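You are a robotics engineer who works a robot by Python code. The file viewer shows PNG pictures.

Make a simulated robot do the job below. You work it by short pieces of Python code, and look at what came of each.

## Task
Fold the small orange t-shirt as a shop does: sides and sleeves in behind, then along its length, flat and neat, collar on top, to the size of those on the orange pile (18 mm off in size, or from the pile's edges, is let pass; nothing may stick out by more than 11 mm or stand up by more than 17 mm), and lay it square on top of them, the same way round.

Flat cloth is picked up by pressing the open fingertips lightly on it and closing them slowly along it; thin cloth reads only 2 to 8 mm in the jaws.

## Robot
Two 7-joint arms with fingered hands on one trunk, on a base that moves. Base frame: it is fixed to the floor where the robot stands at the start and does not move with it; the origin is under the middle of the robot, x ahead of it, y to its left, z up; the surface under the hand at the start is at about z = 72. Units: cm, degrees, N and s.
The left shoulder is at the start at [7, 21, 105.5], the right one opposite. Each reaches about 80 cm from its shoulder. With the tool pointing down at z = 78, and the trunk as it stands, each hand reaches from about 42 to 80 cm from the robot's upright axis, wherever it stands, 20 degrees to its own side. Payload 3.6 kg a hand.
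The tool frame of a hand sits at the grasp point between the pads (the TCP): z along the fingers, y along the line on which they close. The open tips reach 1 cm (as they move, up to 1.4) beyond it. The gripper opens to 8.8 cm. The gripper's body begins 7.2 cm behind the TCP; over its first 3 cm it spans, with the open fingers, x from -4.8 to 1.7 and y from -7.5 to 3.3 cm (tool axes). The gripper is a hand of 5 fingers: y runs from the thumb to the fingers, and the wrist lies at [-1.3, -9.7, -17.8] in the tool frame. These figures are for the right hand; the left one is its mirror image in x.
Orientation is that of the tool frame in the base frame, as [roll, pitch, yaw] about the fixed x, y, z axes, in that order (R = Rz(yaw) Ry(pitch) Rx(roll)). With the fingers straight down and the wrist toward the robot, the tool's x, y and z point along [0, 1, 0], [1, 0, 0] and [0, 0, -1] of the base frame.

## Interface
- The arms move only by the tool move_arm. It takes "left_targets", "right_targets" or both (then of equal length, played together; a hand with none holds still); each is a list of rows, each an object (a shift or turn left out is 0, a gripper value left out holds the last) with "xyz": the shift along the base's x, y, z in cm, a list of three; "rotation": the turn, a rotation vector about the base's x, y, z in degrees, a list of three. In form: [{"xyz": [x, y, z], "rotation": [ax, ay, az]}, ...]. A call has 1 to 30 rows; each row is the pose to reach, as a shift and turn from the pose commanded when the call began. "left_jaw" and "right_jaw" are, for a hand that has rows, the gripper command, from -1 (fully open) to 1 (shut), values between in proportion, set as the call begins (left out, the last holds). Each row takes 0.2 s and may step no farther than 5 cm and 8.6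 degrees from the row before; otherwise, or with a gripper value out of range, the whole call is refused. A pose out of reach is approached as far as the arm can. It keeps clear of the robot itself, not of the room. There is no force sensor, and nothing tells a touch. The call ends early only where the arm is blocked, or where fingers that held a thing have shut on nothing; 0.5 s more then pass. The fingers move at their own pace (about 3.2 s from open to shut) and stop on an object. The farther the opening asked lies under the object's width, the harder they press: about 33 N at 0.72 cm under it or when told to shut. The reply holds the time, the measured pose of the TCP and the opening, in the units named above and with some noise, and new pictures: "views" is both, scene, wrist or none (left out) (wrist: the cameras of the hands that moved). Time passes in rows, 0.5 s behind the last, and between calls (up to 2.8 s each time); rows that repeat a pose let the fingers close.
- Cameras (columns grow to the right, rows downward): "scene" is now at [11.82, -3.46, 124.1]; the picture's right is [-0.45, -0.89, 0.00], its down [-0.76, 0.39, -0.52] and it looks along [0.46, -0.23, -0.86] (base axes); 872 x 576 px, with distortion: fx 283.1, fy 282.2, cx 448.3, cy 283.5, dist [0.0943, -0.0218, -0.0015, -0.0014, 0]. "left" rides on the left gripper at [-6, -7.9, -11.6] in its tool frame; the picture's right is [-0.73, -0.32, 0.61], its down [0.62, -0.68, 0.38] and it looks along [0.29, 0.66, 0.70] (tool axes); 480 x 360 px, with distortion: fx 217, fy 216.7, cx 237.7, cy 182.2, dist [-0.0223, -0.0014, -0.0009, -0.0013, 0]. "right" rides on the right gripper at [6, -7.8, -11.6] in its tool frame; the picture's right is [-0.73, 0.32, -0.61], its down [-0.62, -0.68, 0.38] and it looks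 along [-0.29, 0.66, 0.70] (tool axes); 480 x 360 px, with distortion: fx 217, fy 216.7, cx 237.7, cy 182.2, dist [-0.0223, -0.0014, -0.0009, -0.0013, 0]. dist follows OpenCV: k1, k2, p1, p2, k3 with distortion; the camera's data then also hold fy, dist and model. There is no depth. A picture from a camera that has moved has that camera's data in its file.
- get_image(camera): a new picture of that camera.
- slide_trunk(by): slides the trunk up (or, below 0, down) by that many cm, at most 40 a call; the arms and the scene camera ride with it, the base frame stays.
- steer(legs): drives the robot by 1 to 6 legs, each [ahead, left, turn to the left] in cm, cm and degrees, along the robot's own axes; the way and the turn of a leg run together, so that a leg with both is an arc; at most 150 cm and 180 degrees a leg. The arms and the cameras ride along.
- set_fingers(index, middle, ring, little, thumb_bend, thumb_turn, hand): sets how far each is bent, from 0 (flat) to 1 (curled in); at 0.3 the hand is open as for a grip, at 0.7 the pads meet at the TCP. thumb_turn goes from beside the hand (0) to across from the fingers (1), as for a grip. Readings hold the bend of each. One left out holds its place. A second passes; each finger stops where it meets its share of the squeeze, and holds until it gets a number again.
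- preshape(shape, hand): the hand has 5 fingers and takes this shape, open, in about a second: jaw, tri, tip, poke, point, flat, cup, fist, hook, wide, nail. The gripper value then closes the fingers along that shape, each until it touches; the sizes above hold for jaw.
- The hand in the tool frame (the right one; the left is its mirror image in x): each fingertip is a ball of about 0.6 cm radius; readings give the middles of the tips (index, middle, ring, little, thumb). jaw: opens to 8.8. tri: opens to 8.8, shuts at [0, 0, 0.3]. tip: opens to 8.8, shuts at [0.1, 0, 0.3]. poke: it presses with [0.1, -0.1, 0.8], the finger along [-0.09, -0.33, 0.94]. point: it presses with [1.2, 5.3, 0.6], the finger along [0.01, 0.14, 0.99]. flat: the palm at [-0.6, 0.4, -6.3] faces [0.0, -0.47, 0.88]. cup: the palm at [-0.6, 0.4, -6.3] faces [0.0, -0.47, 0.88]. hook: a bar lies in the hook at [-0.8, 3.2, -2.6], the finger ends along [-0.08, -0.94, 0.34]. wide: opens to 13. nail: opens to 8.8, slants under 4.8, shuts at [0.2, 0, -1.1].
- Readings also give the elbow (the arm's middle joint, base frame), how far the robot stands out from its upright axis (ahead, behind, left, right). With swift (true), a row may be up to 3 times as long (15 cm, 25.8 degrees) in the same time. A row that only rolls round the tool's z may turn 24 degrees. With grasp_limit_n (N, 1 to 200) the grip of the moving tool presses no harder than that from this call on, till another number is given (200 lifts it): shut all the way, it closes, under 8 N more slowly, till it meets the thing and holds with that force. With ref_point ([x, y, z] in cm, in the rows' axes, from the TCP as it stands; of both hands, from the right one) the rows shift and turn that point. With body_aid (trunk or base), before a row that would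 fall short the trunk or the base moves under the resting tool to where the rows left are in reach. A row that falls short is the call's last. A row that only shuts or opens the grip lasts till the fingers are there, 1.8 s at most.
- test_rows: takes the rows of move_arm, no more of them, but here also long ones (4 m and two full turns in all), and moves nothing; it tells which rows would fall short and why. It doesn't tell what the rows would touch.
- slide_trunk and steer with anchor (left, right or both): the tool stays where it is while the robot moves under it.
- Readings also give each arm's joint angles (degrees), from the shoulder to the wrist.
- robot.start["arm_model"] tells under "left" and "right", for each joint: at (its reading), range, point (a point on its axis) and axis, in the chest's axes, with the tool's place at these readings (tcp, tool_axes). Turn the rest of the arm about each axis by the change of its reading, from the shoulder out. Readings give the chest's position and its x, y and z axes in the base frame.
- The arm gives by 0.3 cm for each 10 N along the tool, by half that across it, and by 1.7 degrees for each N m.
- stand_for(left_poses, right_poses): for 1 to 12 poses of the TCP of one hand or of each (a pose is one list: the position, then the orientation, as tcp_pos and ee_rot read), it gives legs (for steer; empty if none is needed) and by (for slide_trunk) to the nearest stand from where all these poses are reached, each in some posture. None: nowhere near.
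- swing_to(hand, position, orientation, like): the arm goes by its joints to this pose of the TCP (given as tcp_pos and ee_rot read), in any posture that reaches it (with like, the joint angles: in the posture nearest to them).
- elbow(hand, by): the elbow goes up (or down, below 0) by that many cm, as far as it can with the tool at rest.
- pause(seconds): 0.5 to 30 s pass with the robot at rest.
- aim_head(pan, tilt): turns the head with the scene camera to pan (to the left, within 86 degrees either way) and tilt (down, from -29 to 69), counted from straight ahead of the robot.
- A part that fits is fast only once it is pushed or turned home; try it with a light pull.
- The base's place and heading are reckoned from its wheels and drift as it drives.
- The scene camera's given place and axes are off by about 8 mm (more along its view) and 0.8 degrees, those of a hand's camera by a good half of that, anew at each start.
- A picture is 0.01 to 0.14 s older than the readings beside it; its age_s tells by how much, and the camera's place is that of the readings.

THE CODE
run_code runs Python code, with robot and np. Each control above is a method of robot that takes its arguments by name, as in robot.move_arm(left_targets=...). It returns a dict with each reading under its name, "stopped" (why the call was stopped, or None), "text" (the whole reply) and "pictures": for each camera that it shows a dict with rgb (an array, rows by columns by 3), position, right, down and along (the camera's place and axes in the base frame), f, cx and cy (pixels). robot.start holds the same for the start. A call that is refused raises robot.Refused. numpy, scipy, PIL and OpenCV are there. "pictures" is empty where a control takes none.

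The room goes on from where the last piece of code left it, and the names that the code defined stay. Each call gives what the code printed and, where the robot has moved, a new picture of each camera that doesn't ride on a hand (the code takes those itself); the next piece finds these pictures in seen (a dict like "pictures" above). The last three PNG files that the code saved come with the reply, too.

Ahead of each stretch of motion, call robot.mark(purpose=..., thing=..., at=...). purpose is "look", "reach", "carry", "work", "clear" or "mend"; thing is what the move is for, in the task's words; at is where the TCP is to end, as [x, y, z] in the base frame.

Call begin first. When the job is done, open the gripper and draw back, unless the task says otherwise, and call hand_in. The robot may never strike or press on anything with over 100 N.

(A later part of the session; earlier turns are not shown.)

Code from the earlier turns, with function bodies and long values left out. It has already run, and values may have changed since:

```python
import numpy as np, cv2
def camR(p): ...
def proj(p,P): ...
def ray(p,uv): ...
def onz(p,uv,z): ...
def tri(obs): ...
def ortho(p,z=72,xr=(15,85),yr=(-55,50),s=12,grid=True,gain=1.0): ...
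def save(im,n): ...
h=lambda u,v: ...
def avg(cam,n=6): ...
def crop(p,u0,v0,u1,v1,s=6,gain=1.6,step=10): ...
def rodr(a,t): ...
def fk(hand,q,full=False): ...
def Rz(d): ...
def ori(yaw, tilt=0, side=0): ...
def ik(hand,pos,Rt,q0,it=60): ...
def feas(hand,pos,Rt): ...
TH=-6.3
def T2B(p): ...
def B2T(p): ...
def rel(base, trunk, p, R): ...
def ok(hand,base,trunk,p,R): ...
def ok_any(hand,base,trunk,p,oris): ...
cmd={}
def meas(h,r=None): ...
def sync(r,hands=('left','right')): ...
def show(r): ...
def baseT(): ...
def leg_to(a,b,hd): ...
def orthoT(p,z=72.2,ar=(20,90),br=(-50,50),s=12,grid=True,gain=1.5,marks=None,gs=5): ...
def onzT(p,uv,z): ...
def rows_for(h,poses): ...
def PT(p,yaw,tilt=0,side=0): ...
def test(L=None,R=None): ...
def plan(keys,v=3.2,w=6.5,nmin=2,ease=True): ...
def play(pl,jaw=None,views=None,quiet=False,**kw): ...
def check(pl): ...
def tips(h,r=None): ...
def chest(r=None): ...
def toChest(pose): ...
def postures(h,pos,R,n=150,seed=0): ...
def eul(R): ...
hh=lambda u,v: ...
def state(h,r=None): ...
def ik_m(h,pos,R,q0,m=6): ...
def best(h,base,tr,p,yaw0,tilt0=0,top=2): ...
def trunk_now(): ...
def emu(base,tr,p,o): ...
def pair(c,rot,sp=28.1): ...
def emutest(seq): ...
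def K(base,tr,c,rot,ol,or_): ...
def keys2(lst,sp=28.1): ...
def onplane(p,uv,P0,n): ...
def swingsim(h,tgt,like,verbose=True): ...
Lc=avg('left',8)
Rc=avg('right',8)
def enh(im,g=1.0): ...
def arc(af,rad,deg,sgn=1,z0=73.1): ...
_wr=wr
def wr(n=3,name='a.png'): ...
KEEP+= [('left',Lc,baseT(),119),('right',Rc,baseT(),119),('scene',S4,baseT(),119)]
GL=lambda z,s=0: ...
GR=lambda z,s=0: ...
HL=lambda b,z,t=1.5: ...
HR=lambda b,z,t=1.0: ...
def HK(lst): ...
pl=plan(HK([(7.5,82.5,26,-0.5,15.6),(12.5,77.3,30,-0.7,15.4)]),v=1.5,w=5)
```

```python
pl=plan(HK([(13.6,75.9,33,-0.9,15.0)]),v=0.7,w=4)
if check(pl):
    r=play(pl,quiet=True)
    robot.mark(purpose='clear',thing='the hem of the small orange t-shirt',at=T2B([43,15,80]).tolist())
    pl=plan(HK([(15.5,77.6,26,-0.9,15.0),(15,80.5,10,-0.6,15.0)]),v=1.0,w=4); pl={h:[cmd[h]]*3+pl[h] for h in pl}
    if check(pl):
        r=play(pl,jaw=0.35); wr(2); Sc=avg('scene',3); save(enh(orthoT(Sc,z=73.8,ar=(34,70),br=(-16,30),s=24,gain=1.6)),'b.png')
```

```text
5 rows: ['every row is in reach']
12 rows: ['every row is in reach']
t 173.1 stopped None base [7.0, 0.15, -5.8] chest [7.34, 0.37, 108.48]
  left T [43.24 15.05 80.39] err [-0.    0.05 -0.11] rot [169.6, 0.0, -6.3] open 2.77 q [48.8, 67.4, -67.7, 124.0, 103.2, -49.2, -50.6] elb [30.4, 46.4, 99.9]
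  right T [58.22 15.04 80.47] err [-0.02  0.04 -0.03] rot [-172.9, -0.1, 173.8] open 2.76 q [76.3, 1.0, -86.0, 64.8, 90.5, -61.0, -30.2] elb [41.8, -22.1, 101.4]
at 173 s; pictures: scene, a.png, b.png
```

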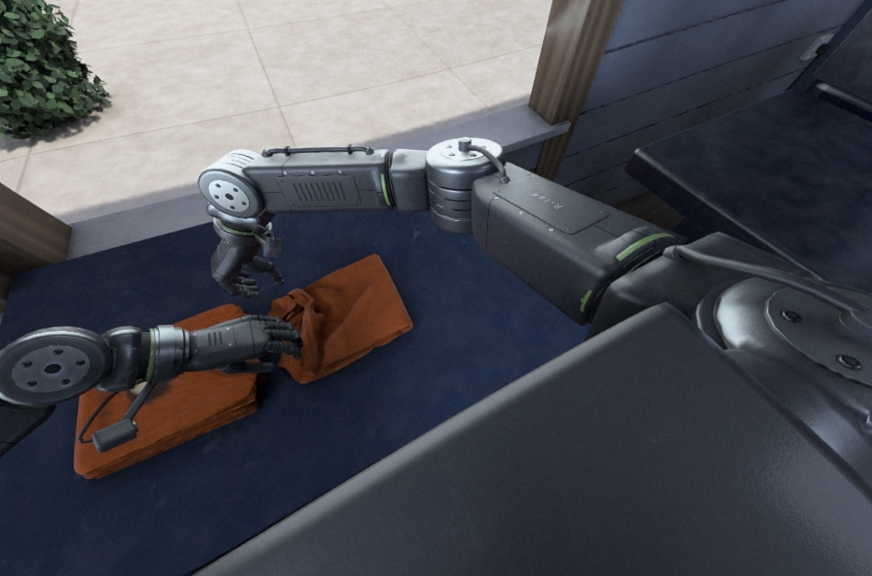

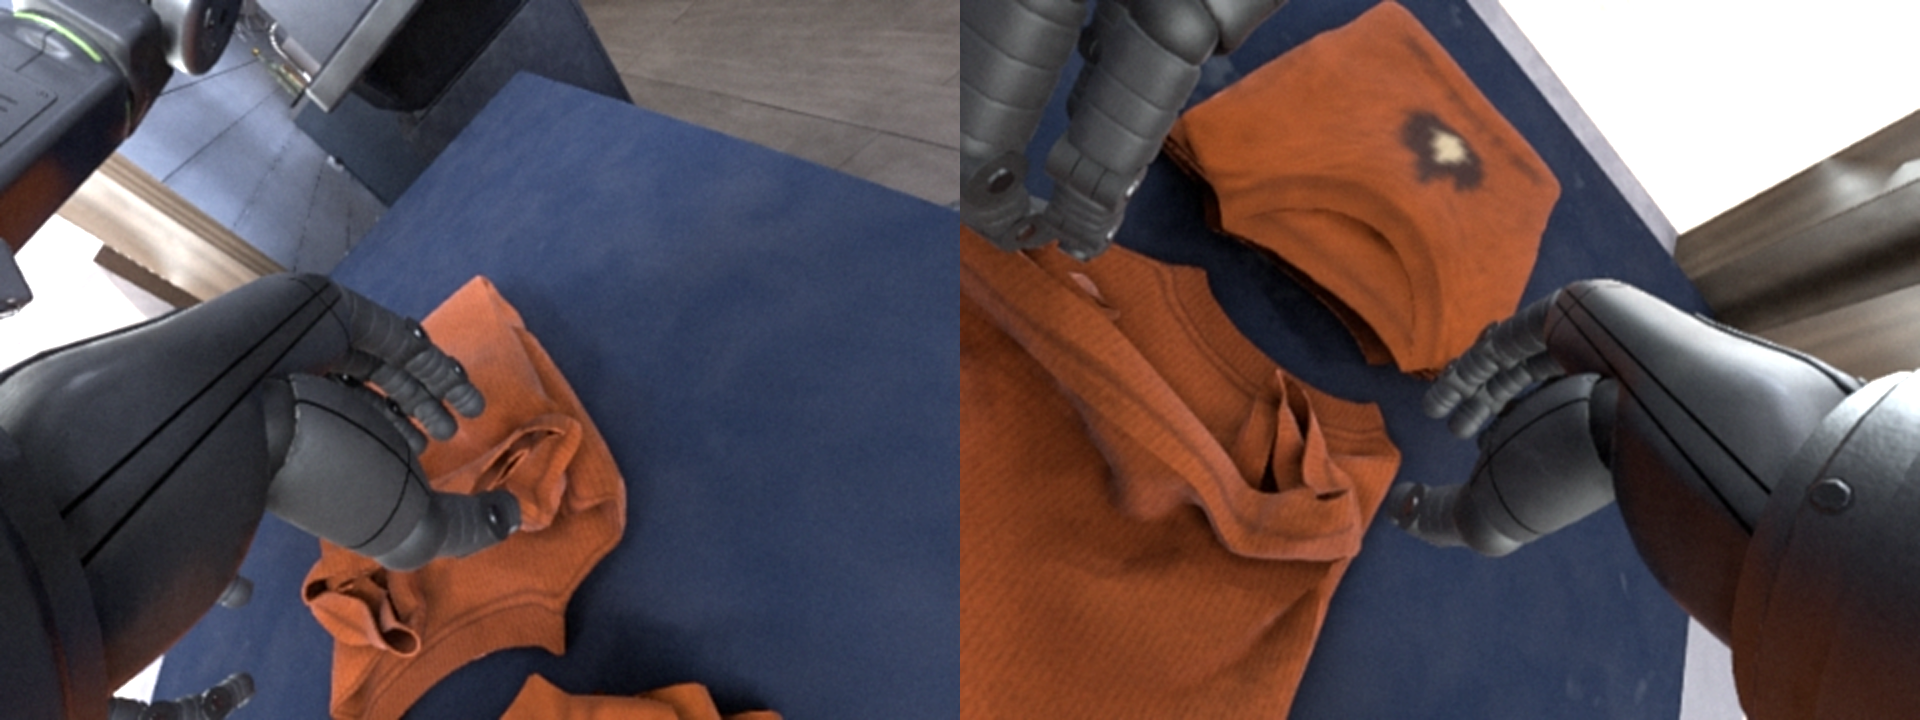

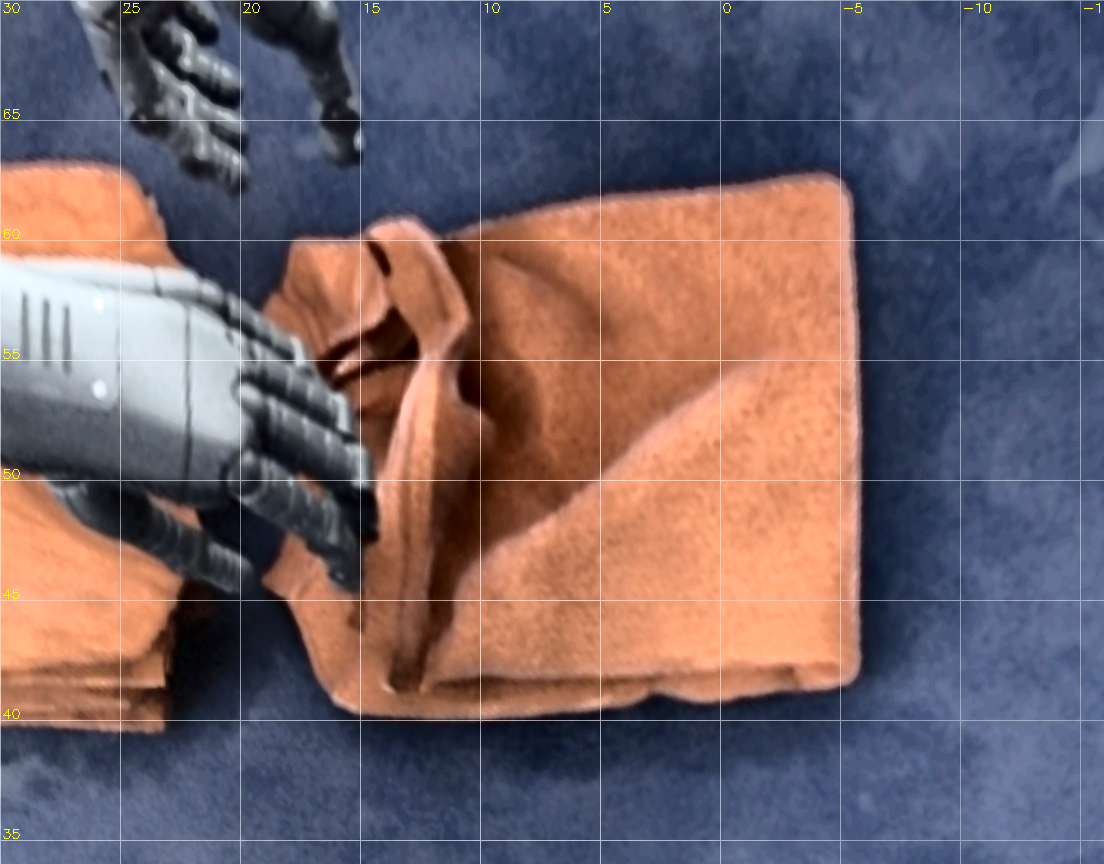

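```python
La,Ra=avg('left',5),avg('right',5)
robot.mark(purpose='work',thing='smooth the hem of the small orange t-shirt',at=T2B([44,19,74.5]).tolist())
pl=plan(HK([(9,80.5,3,-0.6,13.5),(4.5,78,0,-0.6,13.5)]),v=1.8,w=4)
if check(pl):
    r=play(pl,jaw=0.85); wr(5); Lb,Rb=Lc,Rc
def gray(p):
    g=p['rgb'].astype(np.float32); return np.log(g[...,0]*0.6+g[...,1]*0.4+8)
def orange(p):
    g=p['rgb'].astype(np.float32); return ((g[...,0]>1.35*g[...,2])&(g[...,0]>1.2*g[...,1])&(g[...,0]>25)).astype(np.float32)
def sweep(views,ar,br,zs,s=8,win=1.3):
    As=np.arange(ar[1],ar[0],-1/s);Bs=np.arange(br[1],br[0],-1/s);A,B=np.meshgrid(As,Bs,indexing='ij');k=int(win*s)|1
    G=[gray(p) for p in views];Mk=[cv2.erode(orange(p),np.ones((3,3))) for p in views];C=[]
    for z in zs:
        P=np.stack([A,B,np.full_like(A,z)],-1)@Rz(TH).T;I=[];Ms=[]
        for p,g,m in zip(views,G,Mk):
            uv=proj(p,P).astype(np.float32);w=cv2.remap(g,uv[...,0],uv[...,1],cv2.INTER_CUBIC,borderMode=cv2.BORDER_REPLICATE);mm=cv2.remap(m,uv[...,0],uv[...,1],cv2.INTER_NEAREST)
            w=cv2.GaussianBlur(w,(0,0),0.07*s)-cv2.GaussianBlur(w,(0,0),0.5*s);I.append(w*mm);Ms.append(mm)
        num=np.zeros(A.shape);den=np.zeros(A.shape)
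        for i in range(len(I)):
            for j in range(i):
                m=Ms[i]*Ms[j];f=lambda x:cv2.blur(x*m,(k,k));ok_=(cv2.blur(m,(k,k))>0.6)
                num+=ok_*f(I[i]*I[j])/np.sqrt(f(I[i]**2)*f(I[j]**2)+1e-12);den+=ok_
        C.append(np.where(den>0,num/(den+0.3),-1))
    C=np.array([cv2.GaussianBlur(c.astype(np.float32),(0,0),0.3*s) for c in C]);return np.array(zs)[C.argmax(0)],C.max(0),As,Bs
def hshow(Z,Q,As,Bs,lo=72,hi=78,thr=0.25,up=3):
    im=cv2.applyColorMap(np.clip((Z-lo)/(hi-lo)*255,0,255).astype(np.uint8),cv2.COLORMAP_TURBO)[...,::-1].copy();im[Q<thr]=40
    im=cv2.resize(im,None,fx=up,fy=up,interpolation=cv2.INTER_NEAREST);s=up/abs(As[1]-As[0])
    for a in np.arange(np.ceil(As[-1]/2.5)*2.5,As[0],2.5):
        for b in np.arange(np.ceil(Bs[-1]/2.5)*2.5,Bs[0],2.5):
            i=np.argmin(abs(As-a));j=np.argmin(abs(Bs-b))
            if Q[i,j]>=thr: cv2.putText(im,'%.1f'%(Z[i,j]-72),(j*up-14,i*up+5),0,0.45,(0,0,0),1)
    for a in range(int(np.ceil(As[-1]/5)*5),int(As[0])+1,5): cv2.putText(im,str(a),(2,int((As[0]-a)*s)+4),0,0.5,(255,255,255),1)
    for b in range(int(np.ceil(Bs[-1]/5)*5),int(Bs[0])+1,5): cv2.putText(im,str(b),(int((Bs[0]-b)*s)-8,14),0,0.5,(255,255,255),1)
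    return im
zs=np.arange(71.8,78.5,0.1)
save(np.hstack([hshow(*sweep(v,(36,66),(-10,24),zs)) for v in ([La,Lb],[Ra,Rb])]),'b.png')
```

```text
9 rows: ['every row is in reach']
t 175.5 stopped None base [7.0, 0.15, -5.8] chest [7.35, 0.26, 108.37]
  left T [43.91  4.44 77.93] err [-0.1  -0.04 -0.07] rot [180.0, 0.3, -6.3] open 0.68 q [57.0, 43.6, -77.3, 121.0, 76.0, -57.4, -19.4] elb [38.6, 37.3, 95.7]
  right T [57.46  4.49 77.93] err [-0.04 -0.   -0.07] rot [179.9, 0.0, 173.7] open 0.6 q [69.8, 23.1, -83.4, 83.9, 92.7, -55.0, -36.7] elb [38.3, -33.6, 98.5]
at 176 s; pictures: scene, a.png, b.png
```

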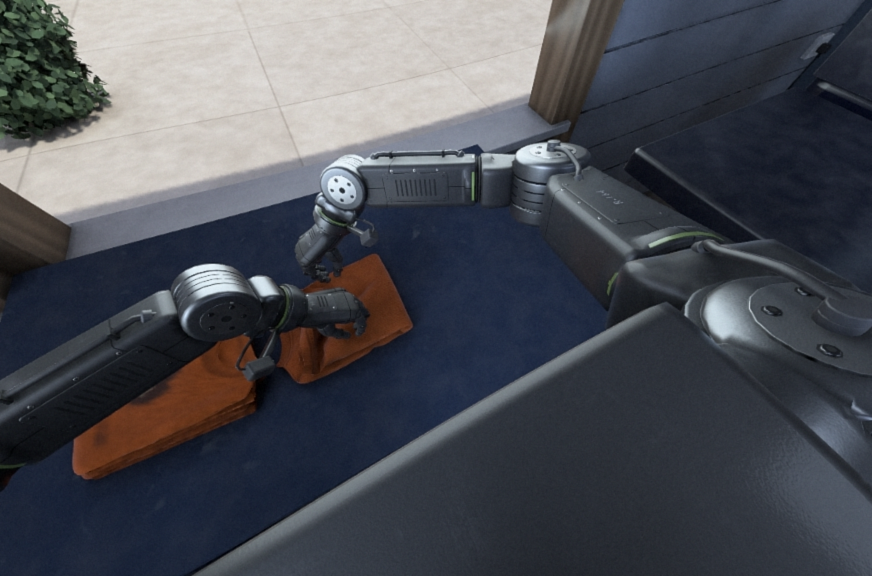

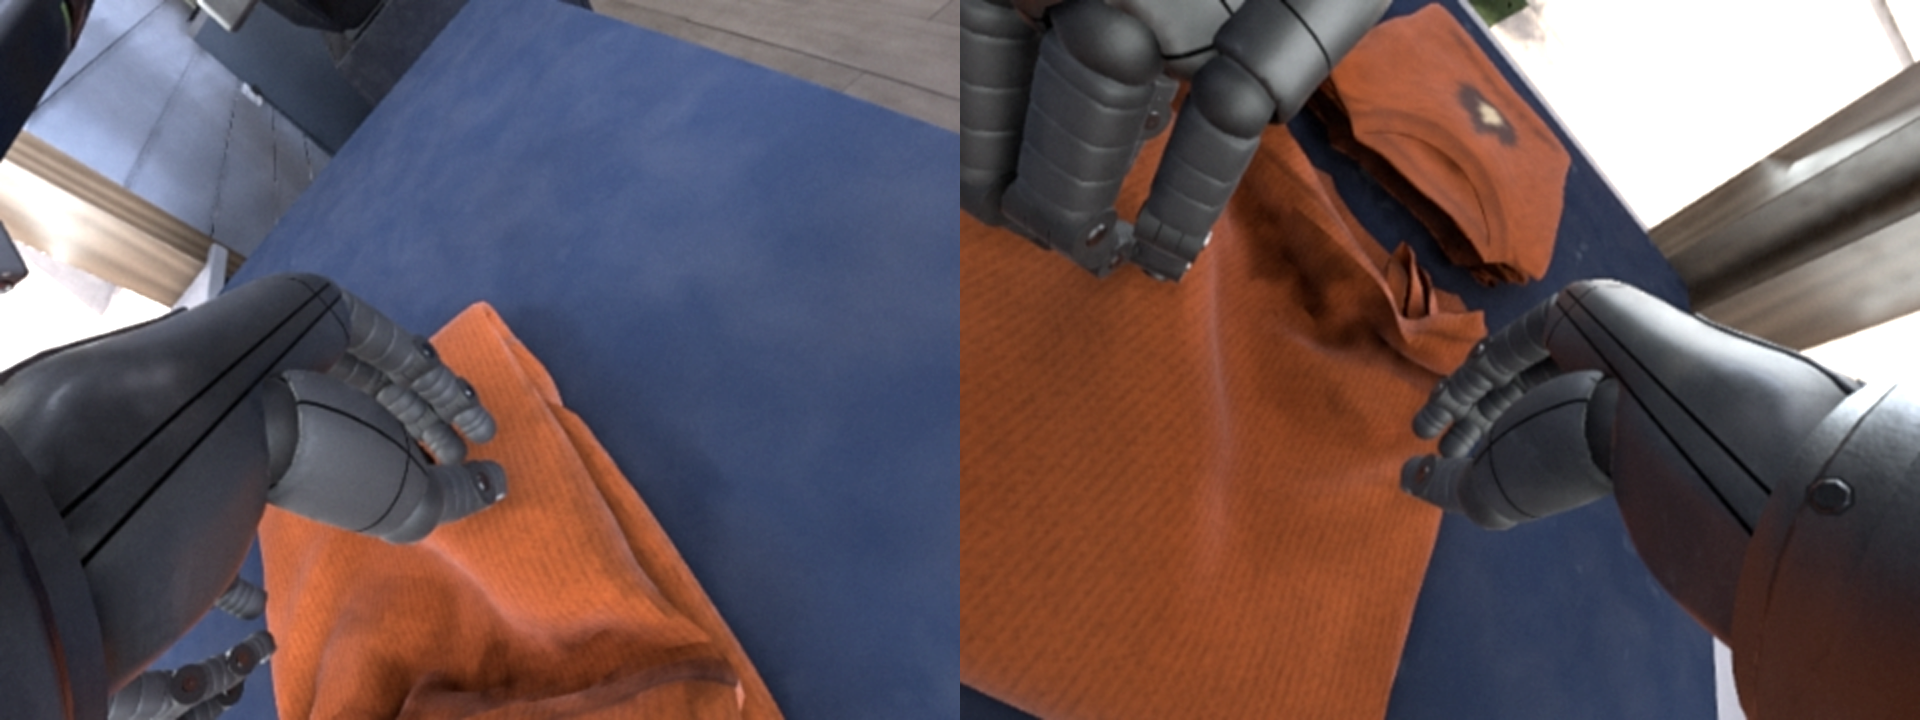

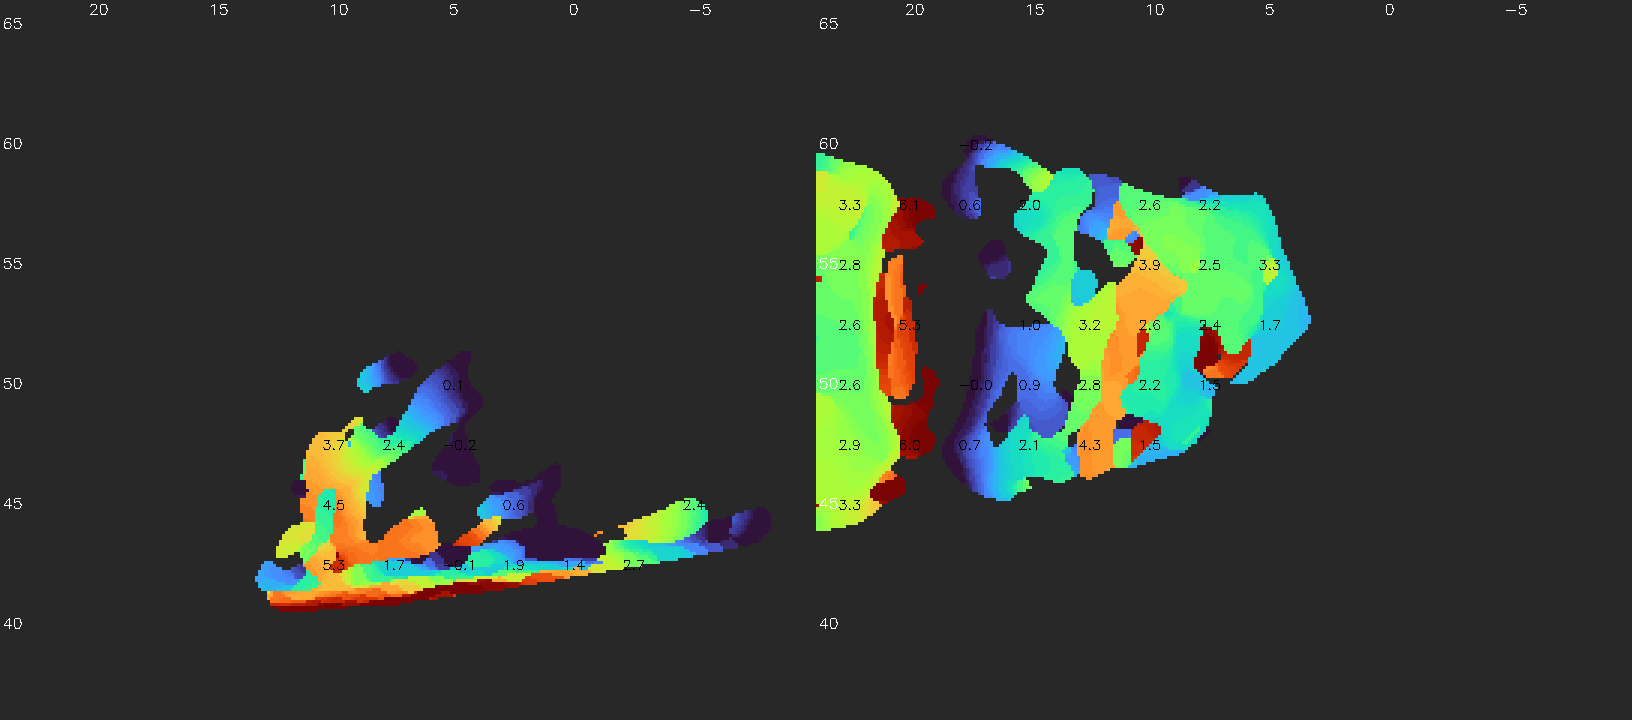

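```python
pl=plan(HK([(6,75.4,0,-0.8,13.2),(12,75.1,0,-0.8,13.2),(18.5,74.7,0,-0.8,13.2)]),v=1.3,w=4)
if check(pl):
    r=play(pl,quiet=True); _wr(1,'c.png')
    pl=plan(HK([(18.5,80.5,0,-0.8,13.4)]),v=1.8,w=4); r=play(pl)
    wr(4); Sc=avg('scene',3); save(enh(orthoT(Sc,z=73.8,ar=(34,70),br=(-16,30),s=24,gain=1.6)),'b.png')
```

```text
14 rows: ['every row is in reach']
t 181.4 stopped None base [7.0, 0.15, -5.8] chest [7.34, 0.37, 108.46]
  left T [43.78 18.5  80.38] err [-0.07  0.   -0.12] rot [180.0, 0.3, -6.3] open 0.49 q [54.4, 68.5, -69.9, 124.1, 97.3, -57.5, -44.7] elb [30.7, 46.6, 101.3]
  right T [57.28 18.52 80.41] err [ 0.04  0.01 -0.09] rot [-180.0, 0.1, 173.7] open 0.64 q [73.6, -0.6, -84.2, 64.8, 90.3, -55.1, -30.6] elb [41.5, -21.2, 100.1]
at 181 s; pictures: scene, c.png, a.png, b.png
```

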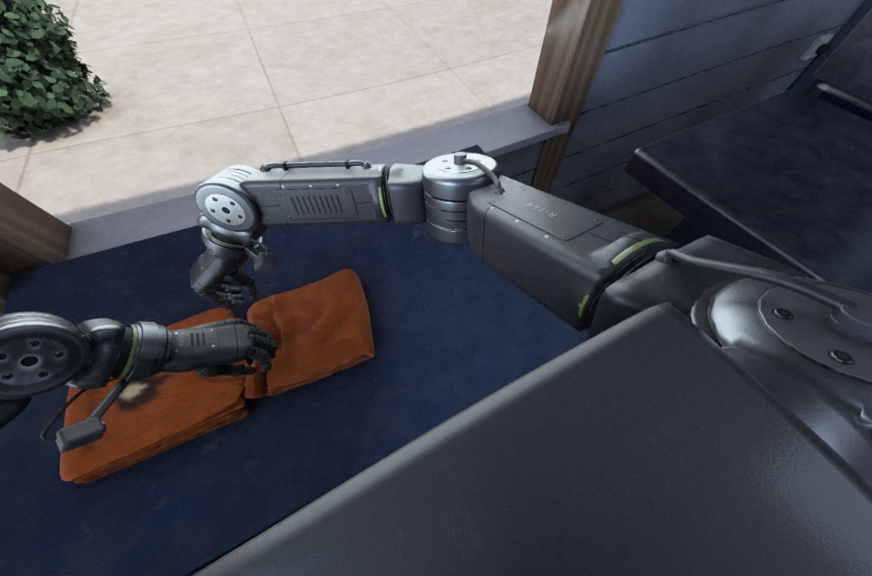

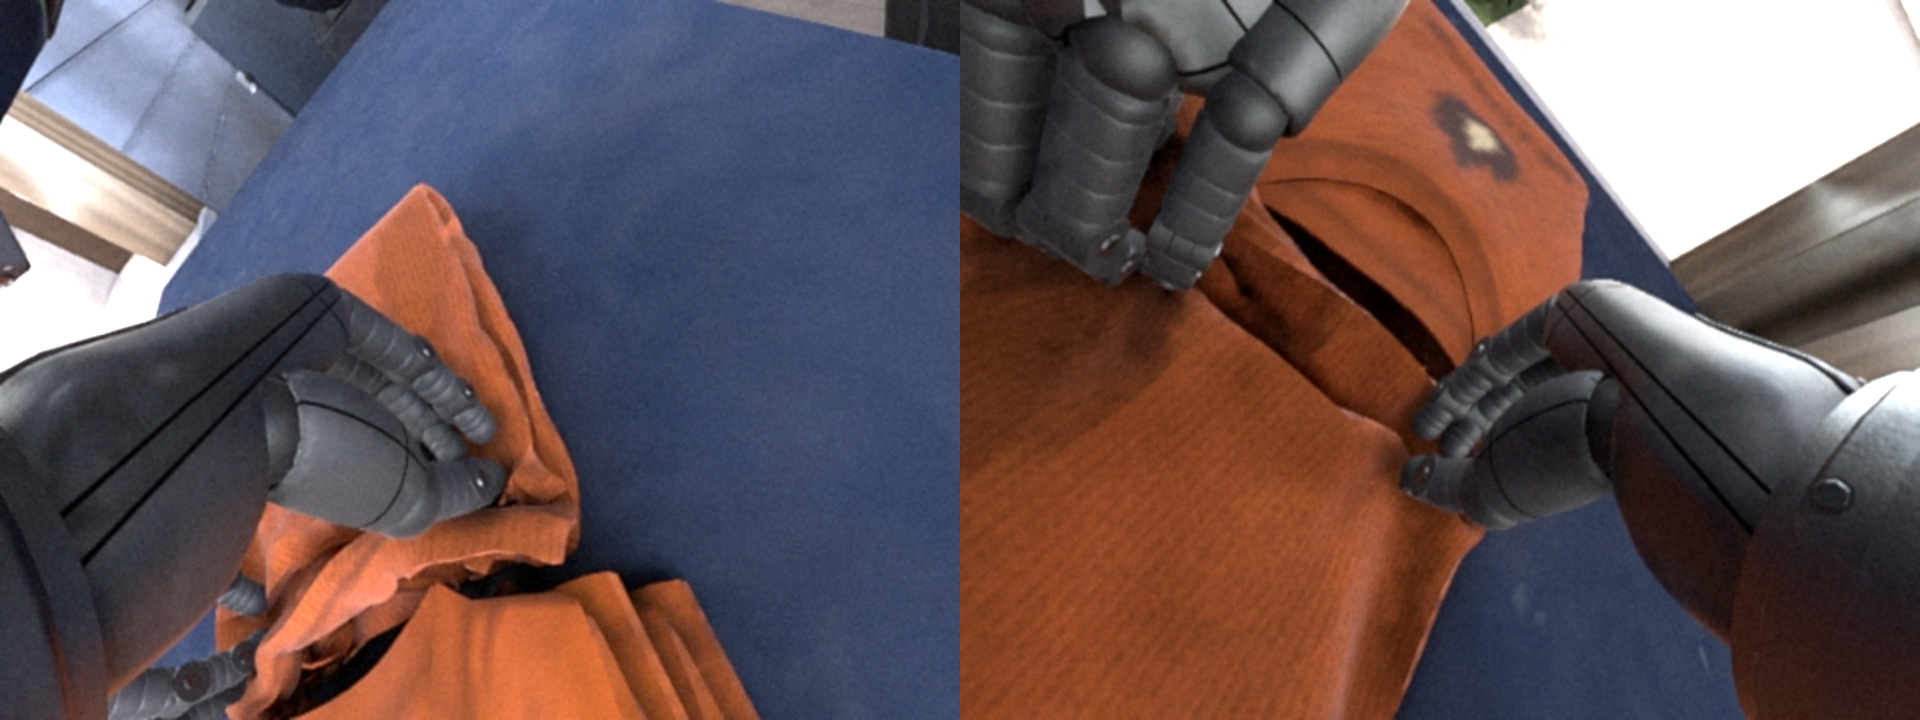

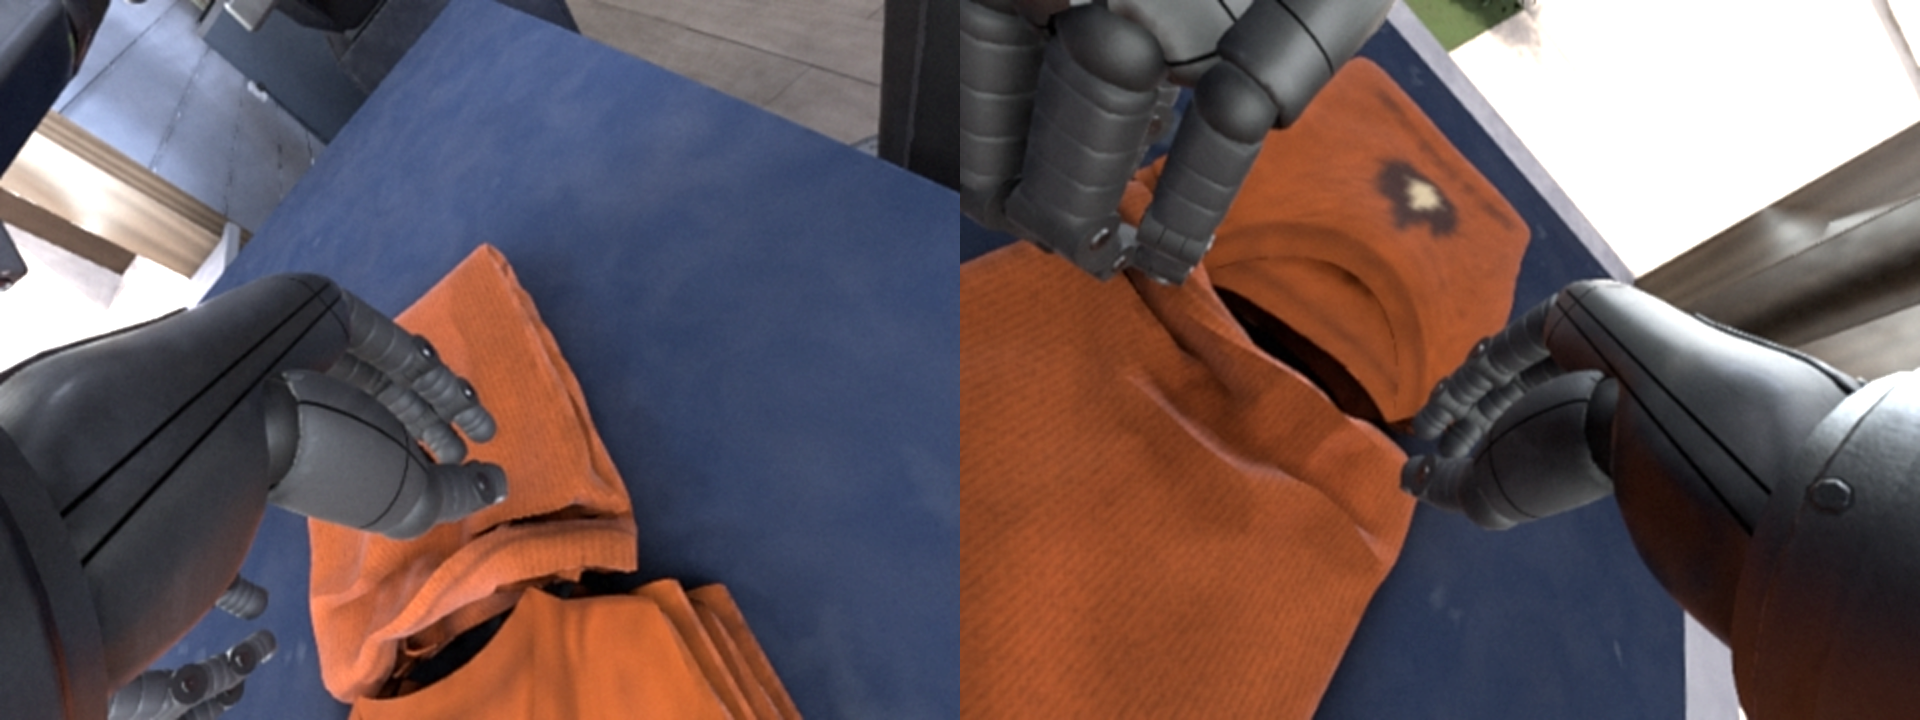

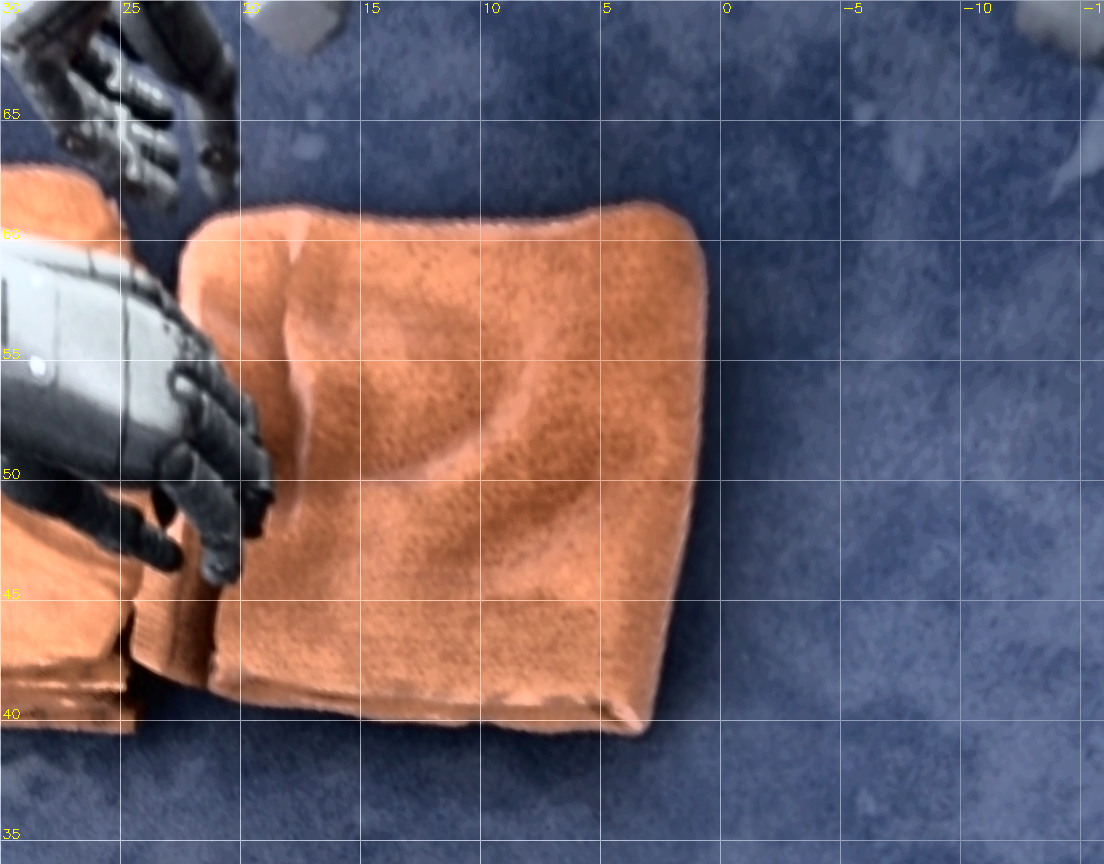

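```python
robot.mark(purpose='mend',thing='the small orange t-shirt, pushed against the pile',at=T2B([57,-3,84]).tolist())
La,Ra=Lc,Rc
pl=plan({'left':[PT([43,34,88],-90,0,0)],'right':[PT([57,-3,85],90,0,0)]},v=2.6,w=4)
if check(pl):
    r=play(pl,jaw=0.1); wr(5); Lb,Rb=Lc,Rc; Sc=avg('scene',6); S7=Sc; KEEP.append(('scene',Sc,baseT(),r['t']))
    save(enh(orthoT(Sc,z=74.3,ar=(34,68),br=(-6,52),s=26,gain=1.6)),'b.png')
    save(enh(crop(Sc,170,255,390,445,s=6,gain=1.8)),'c.png')
```

```text
11 rows: ['every row is in reach']
t 184.2 stopped None base [7.0, 0.15, -5.8] chest [7.29, 0.33, 108.45]
  left T [42.97 34.01 87.87] err [-0.03  0.01 -0.13] rot [179.8, 0.2, -6.3] open 3.68 q [55.9, 90.4, -61.1, 114.6, 123.6, -71.9, -73.4] elb [22.1, 50.7, 108.3]
  right T [56.93 -2.98 84.97] err [-0.07  0.03 -0.03] rot [-180.0, 0.0, 173.7] open 3.89 q [74.5, 36.4, -78.6, 94.8, 99.2, -62.3, -37.7] elb [35.6, -39.9, 102.0]
at 184 s; pictures: scene, a.png, b.png, c.png
```

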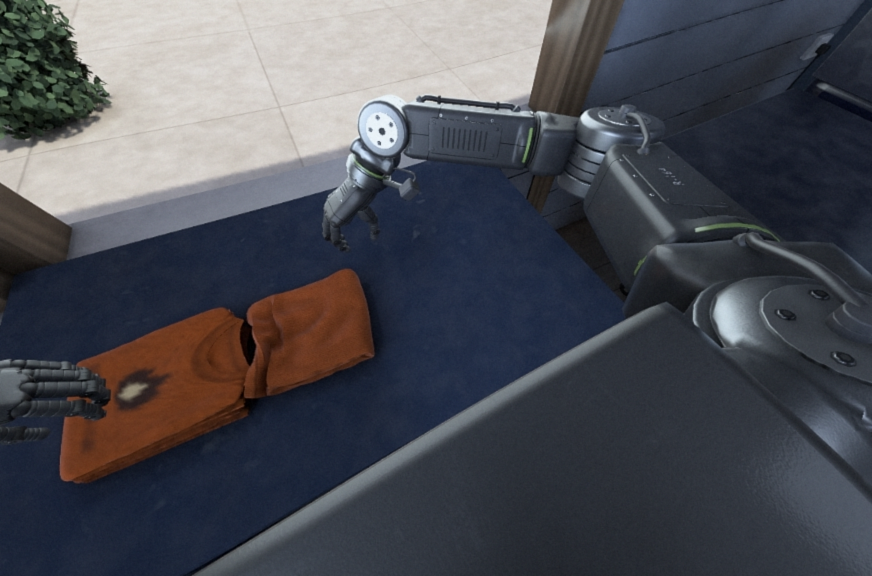

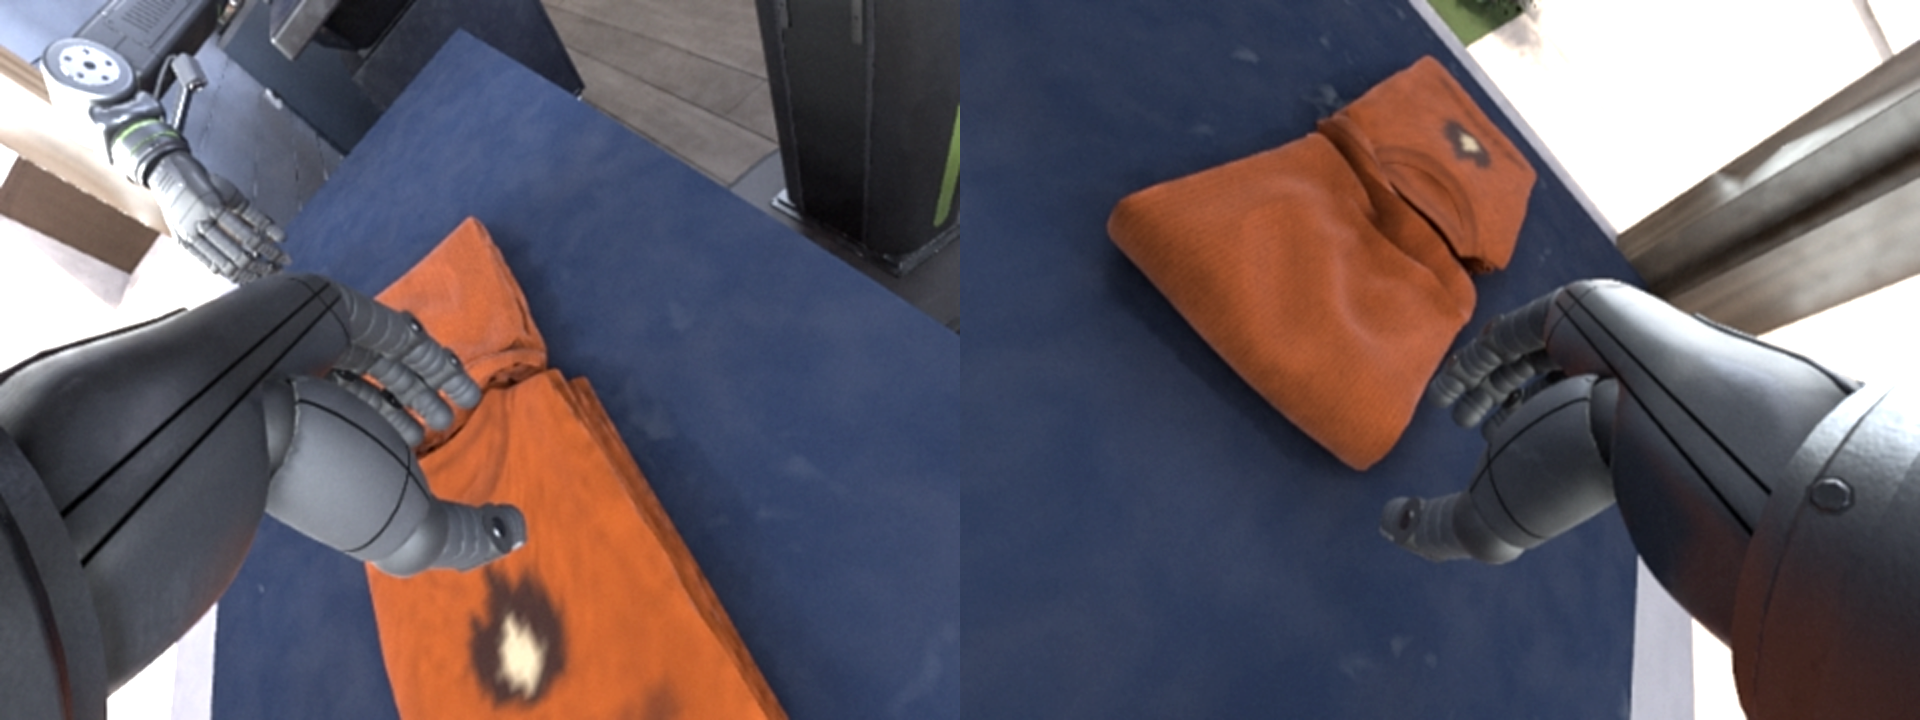

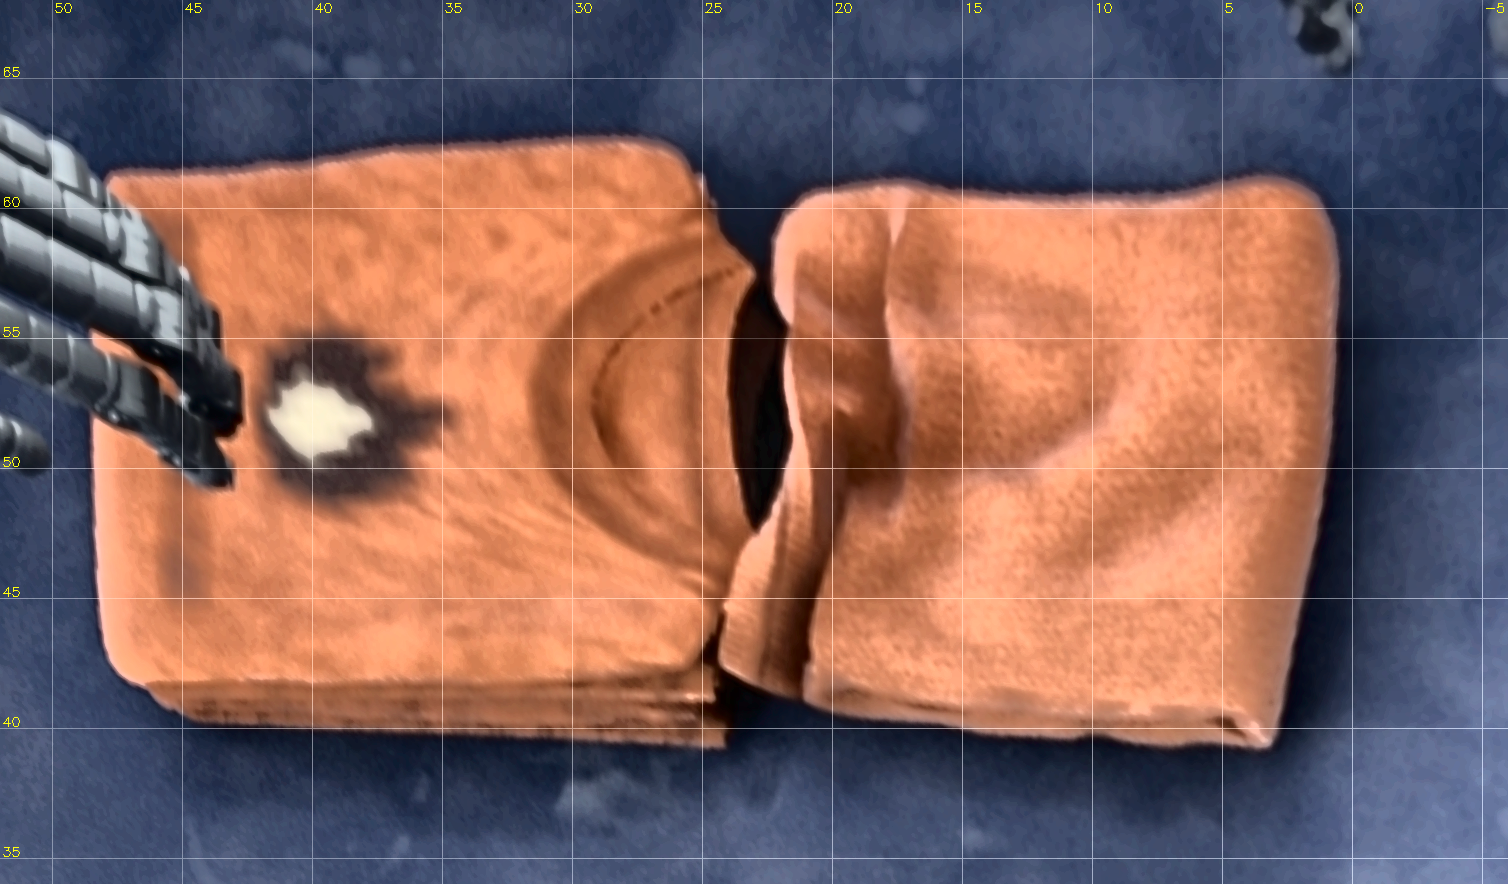

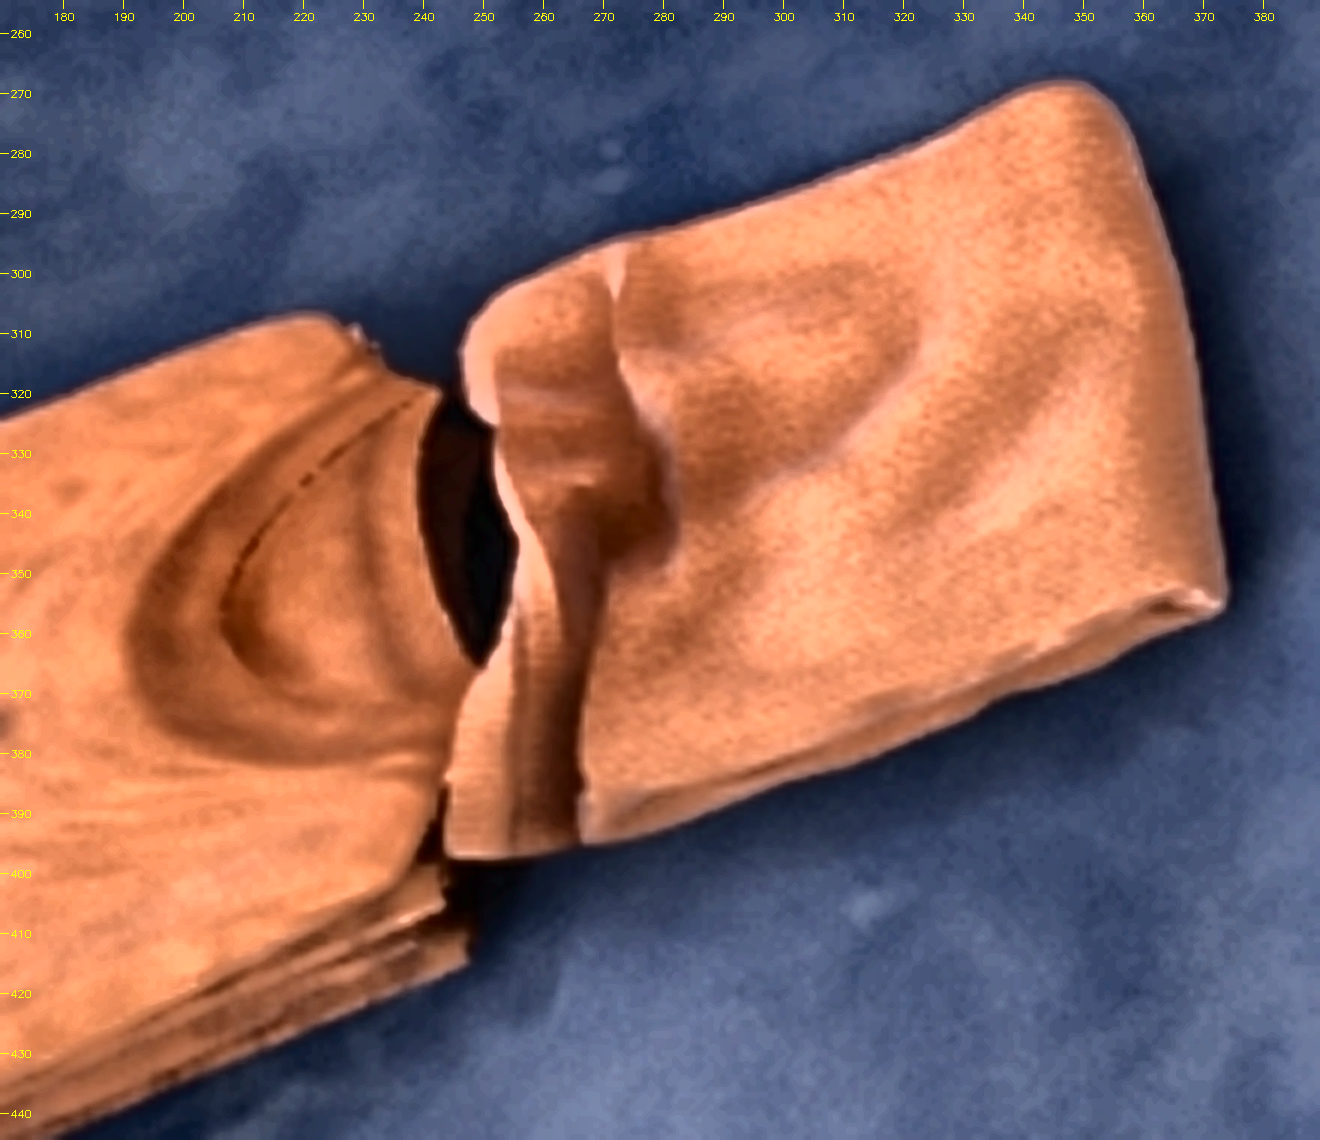

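```python
import inspect
S8=avg('scene',4)
print(S8.keys())
print(baseT(), trunk_now())
```

```text
<lambda> (u, v)
dict_keys(['position', 'right', 'down', 'along', 'f', 'cx', 'cy', 'fy', 'dist', 'model', 'age_s', 'rgb'])
[6.94 0.92 0.5 ] 3.0
at 184 s; pictures: none, as the robot has not moved
```

```python
save(enh(S8['rgb']),'s.png')
save(orthoT(S8,z=74,ar=(25,80),br=(-20,62),s=14),'o.png')
wr(3,'w.png')
```

```text
at 184 s; pictures: s.png, o.png, w.png
```

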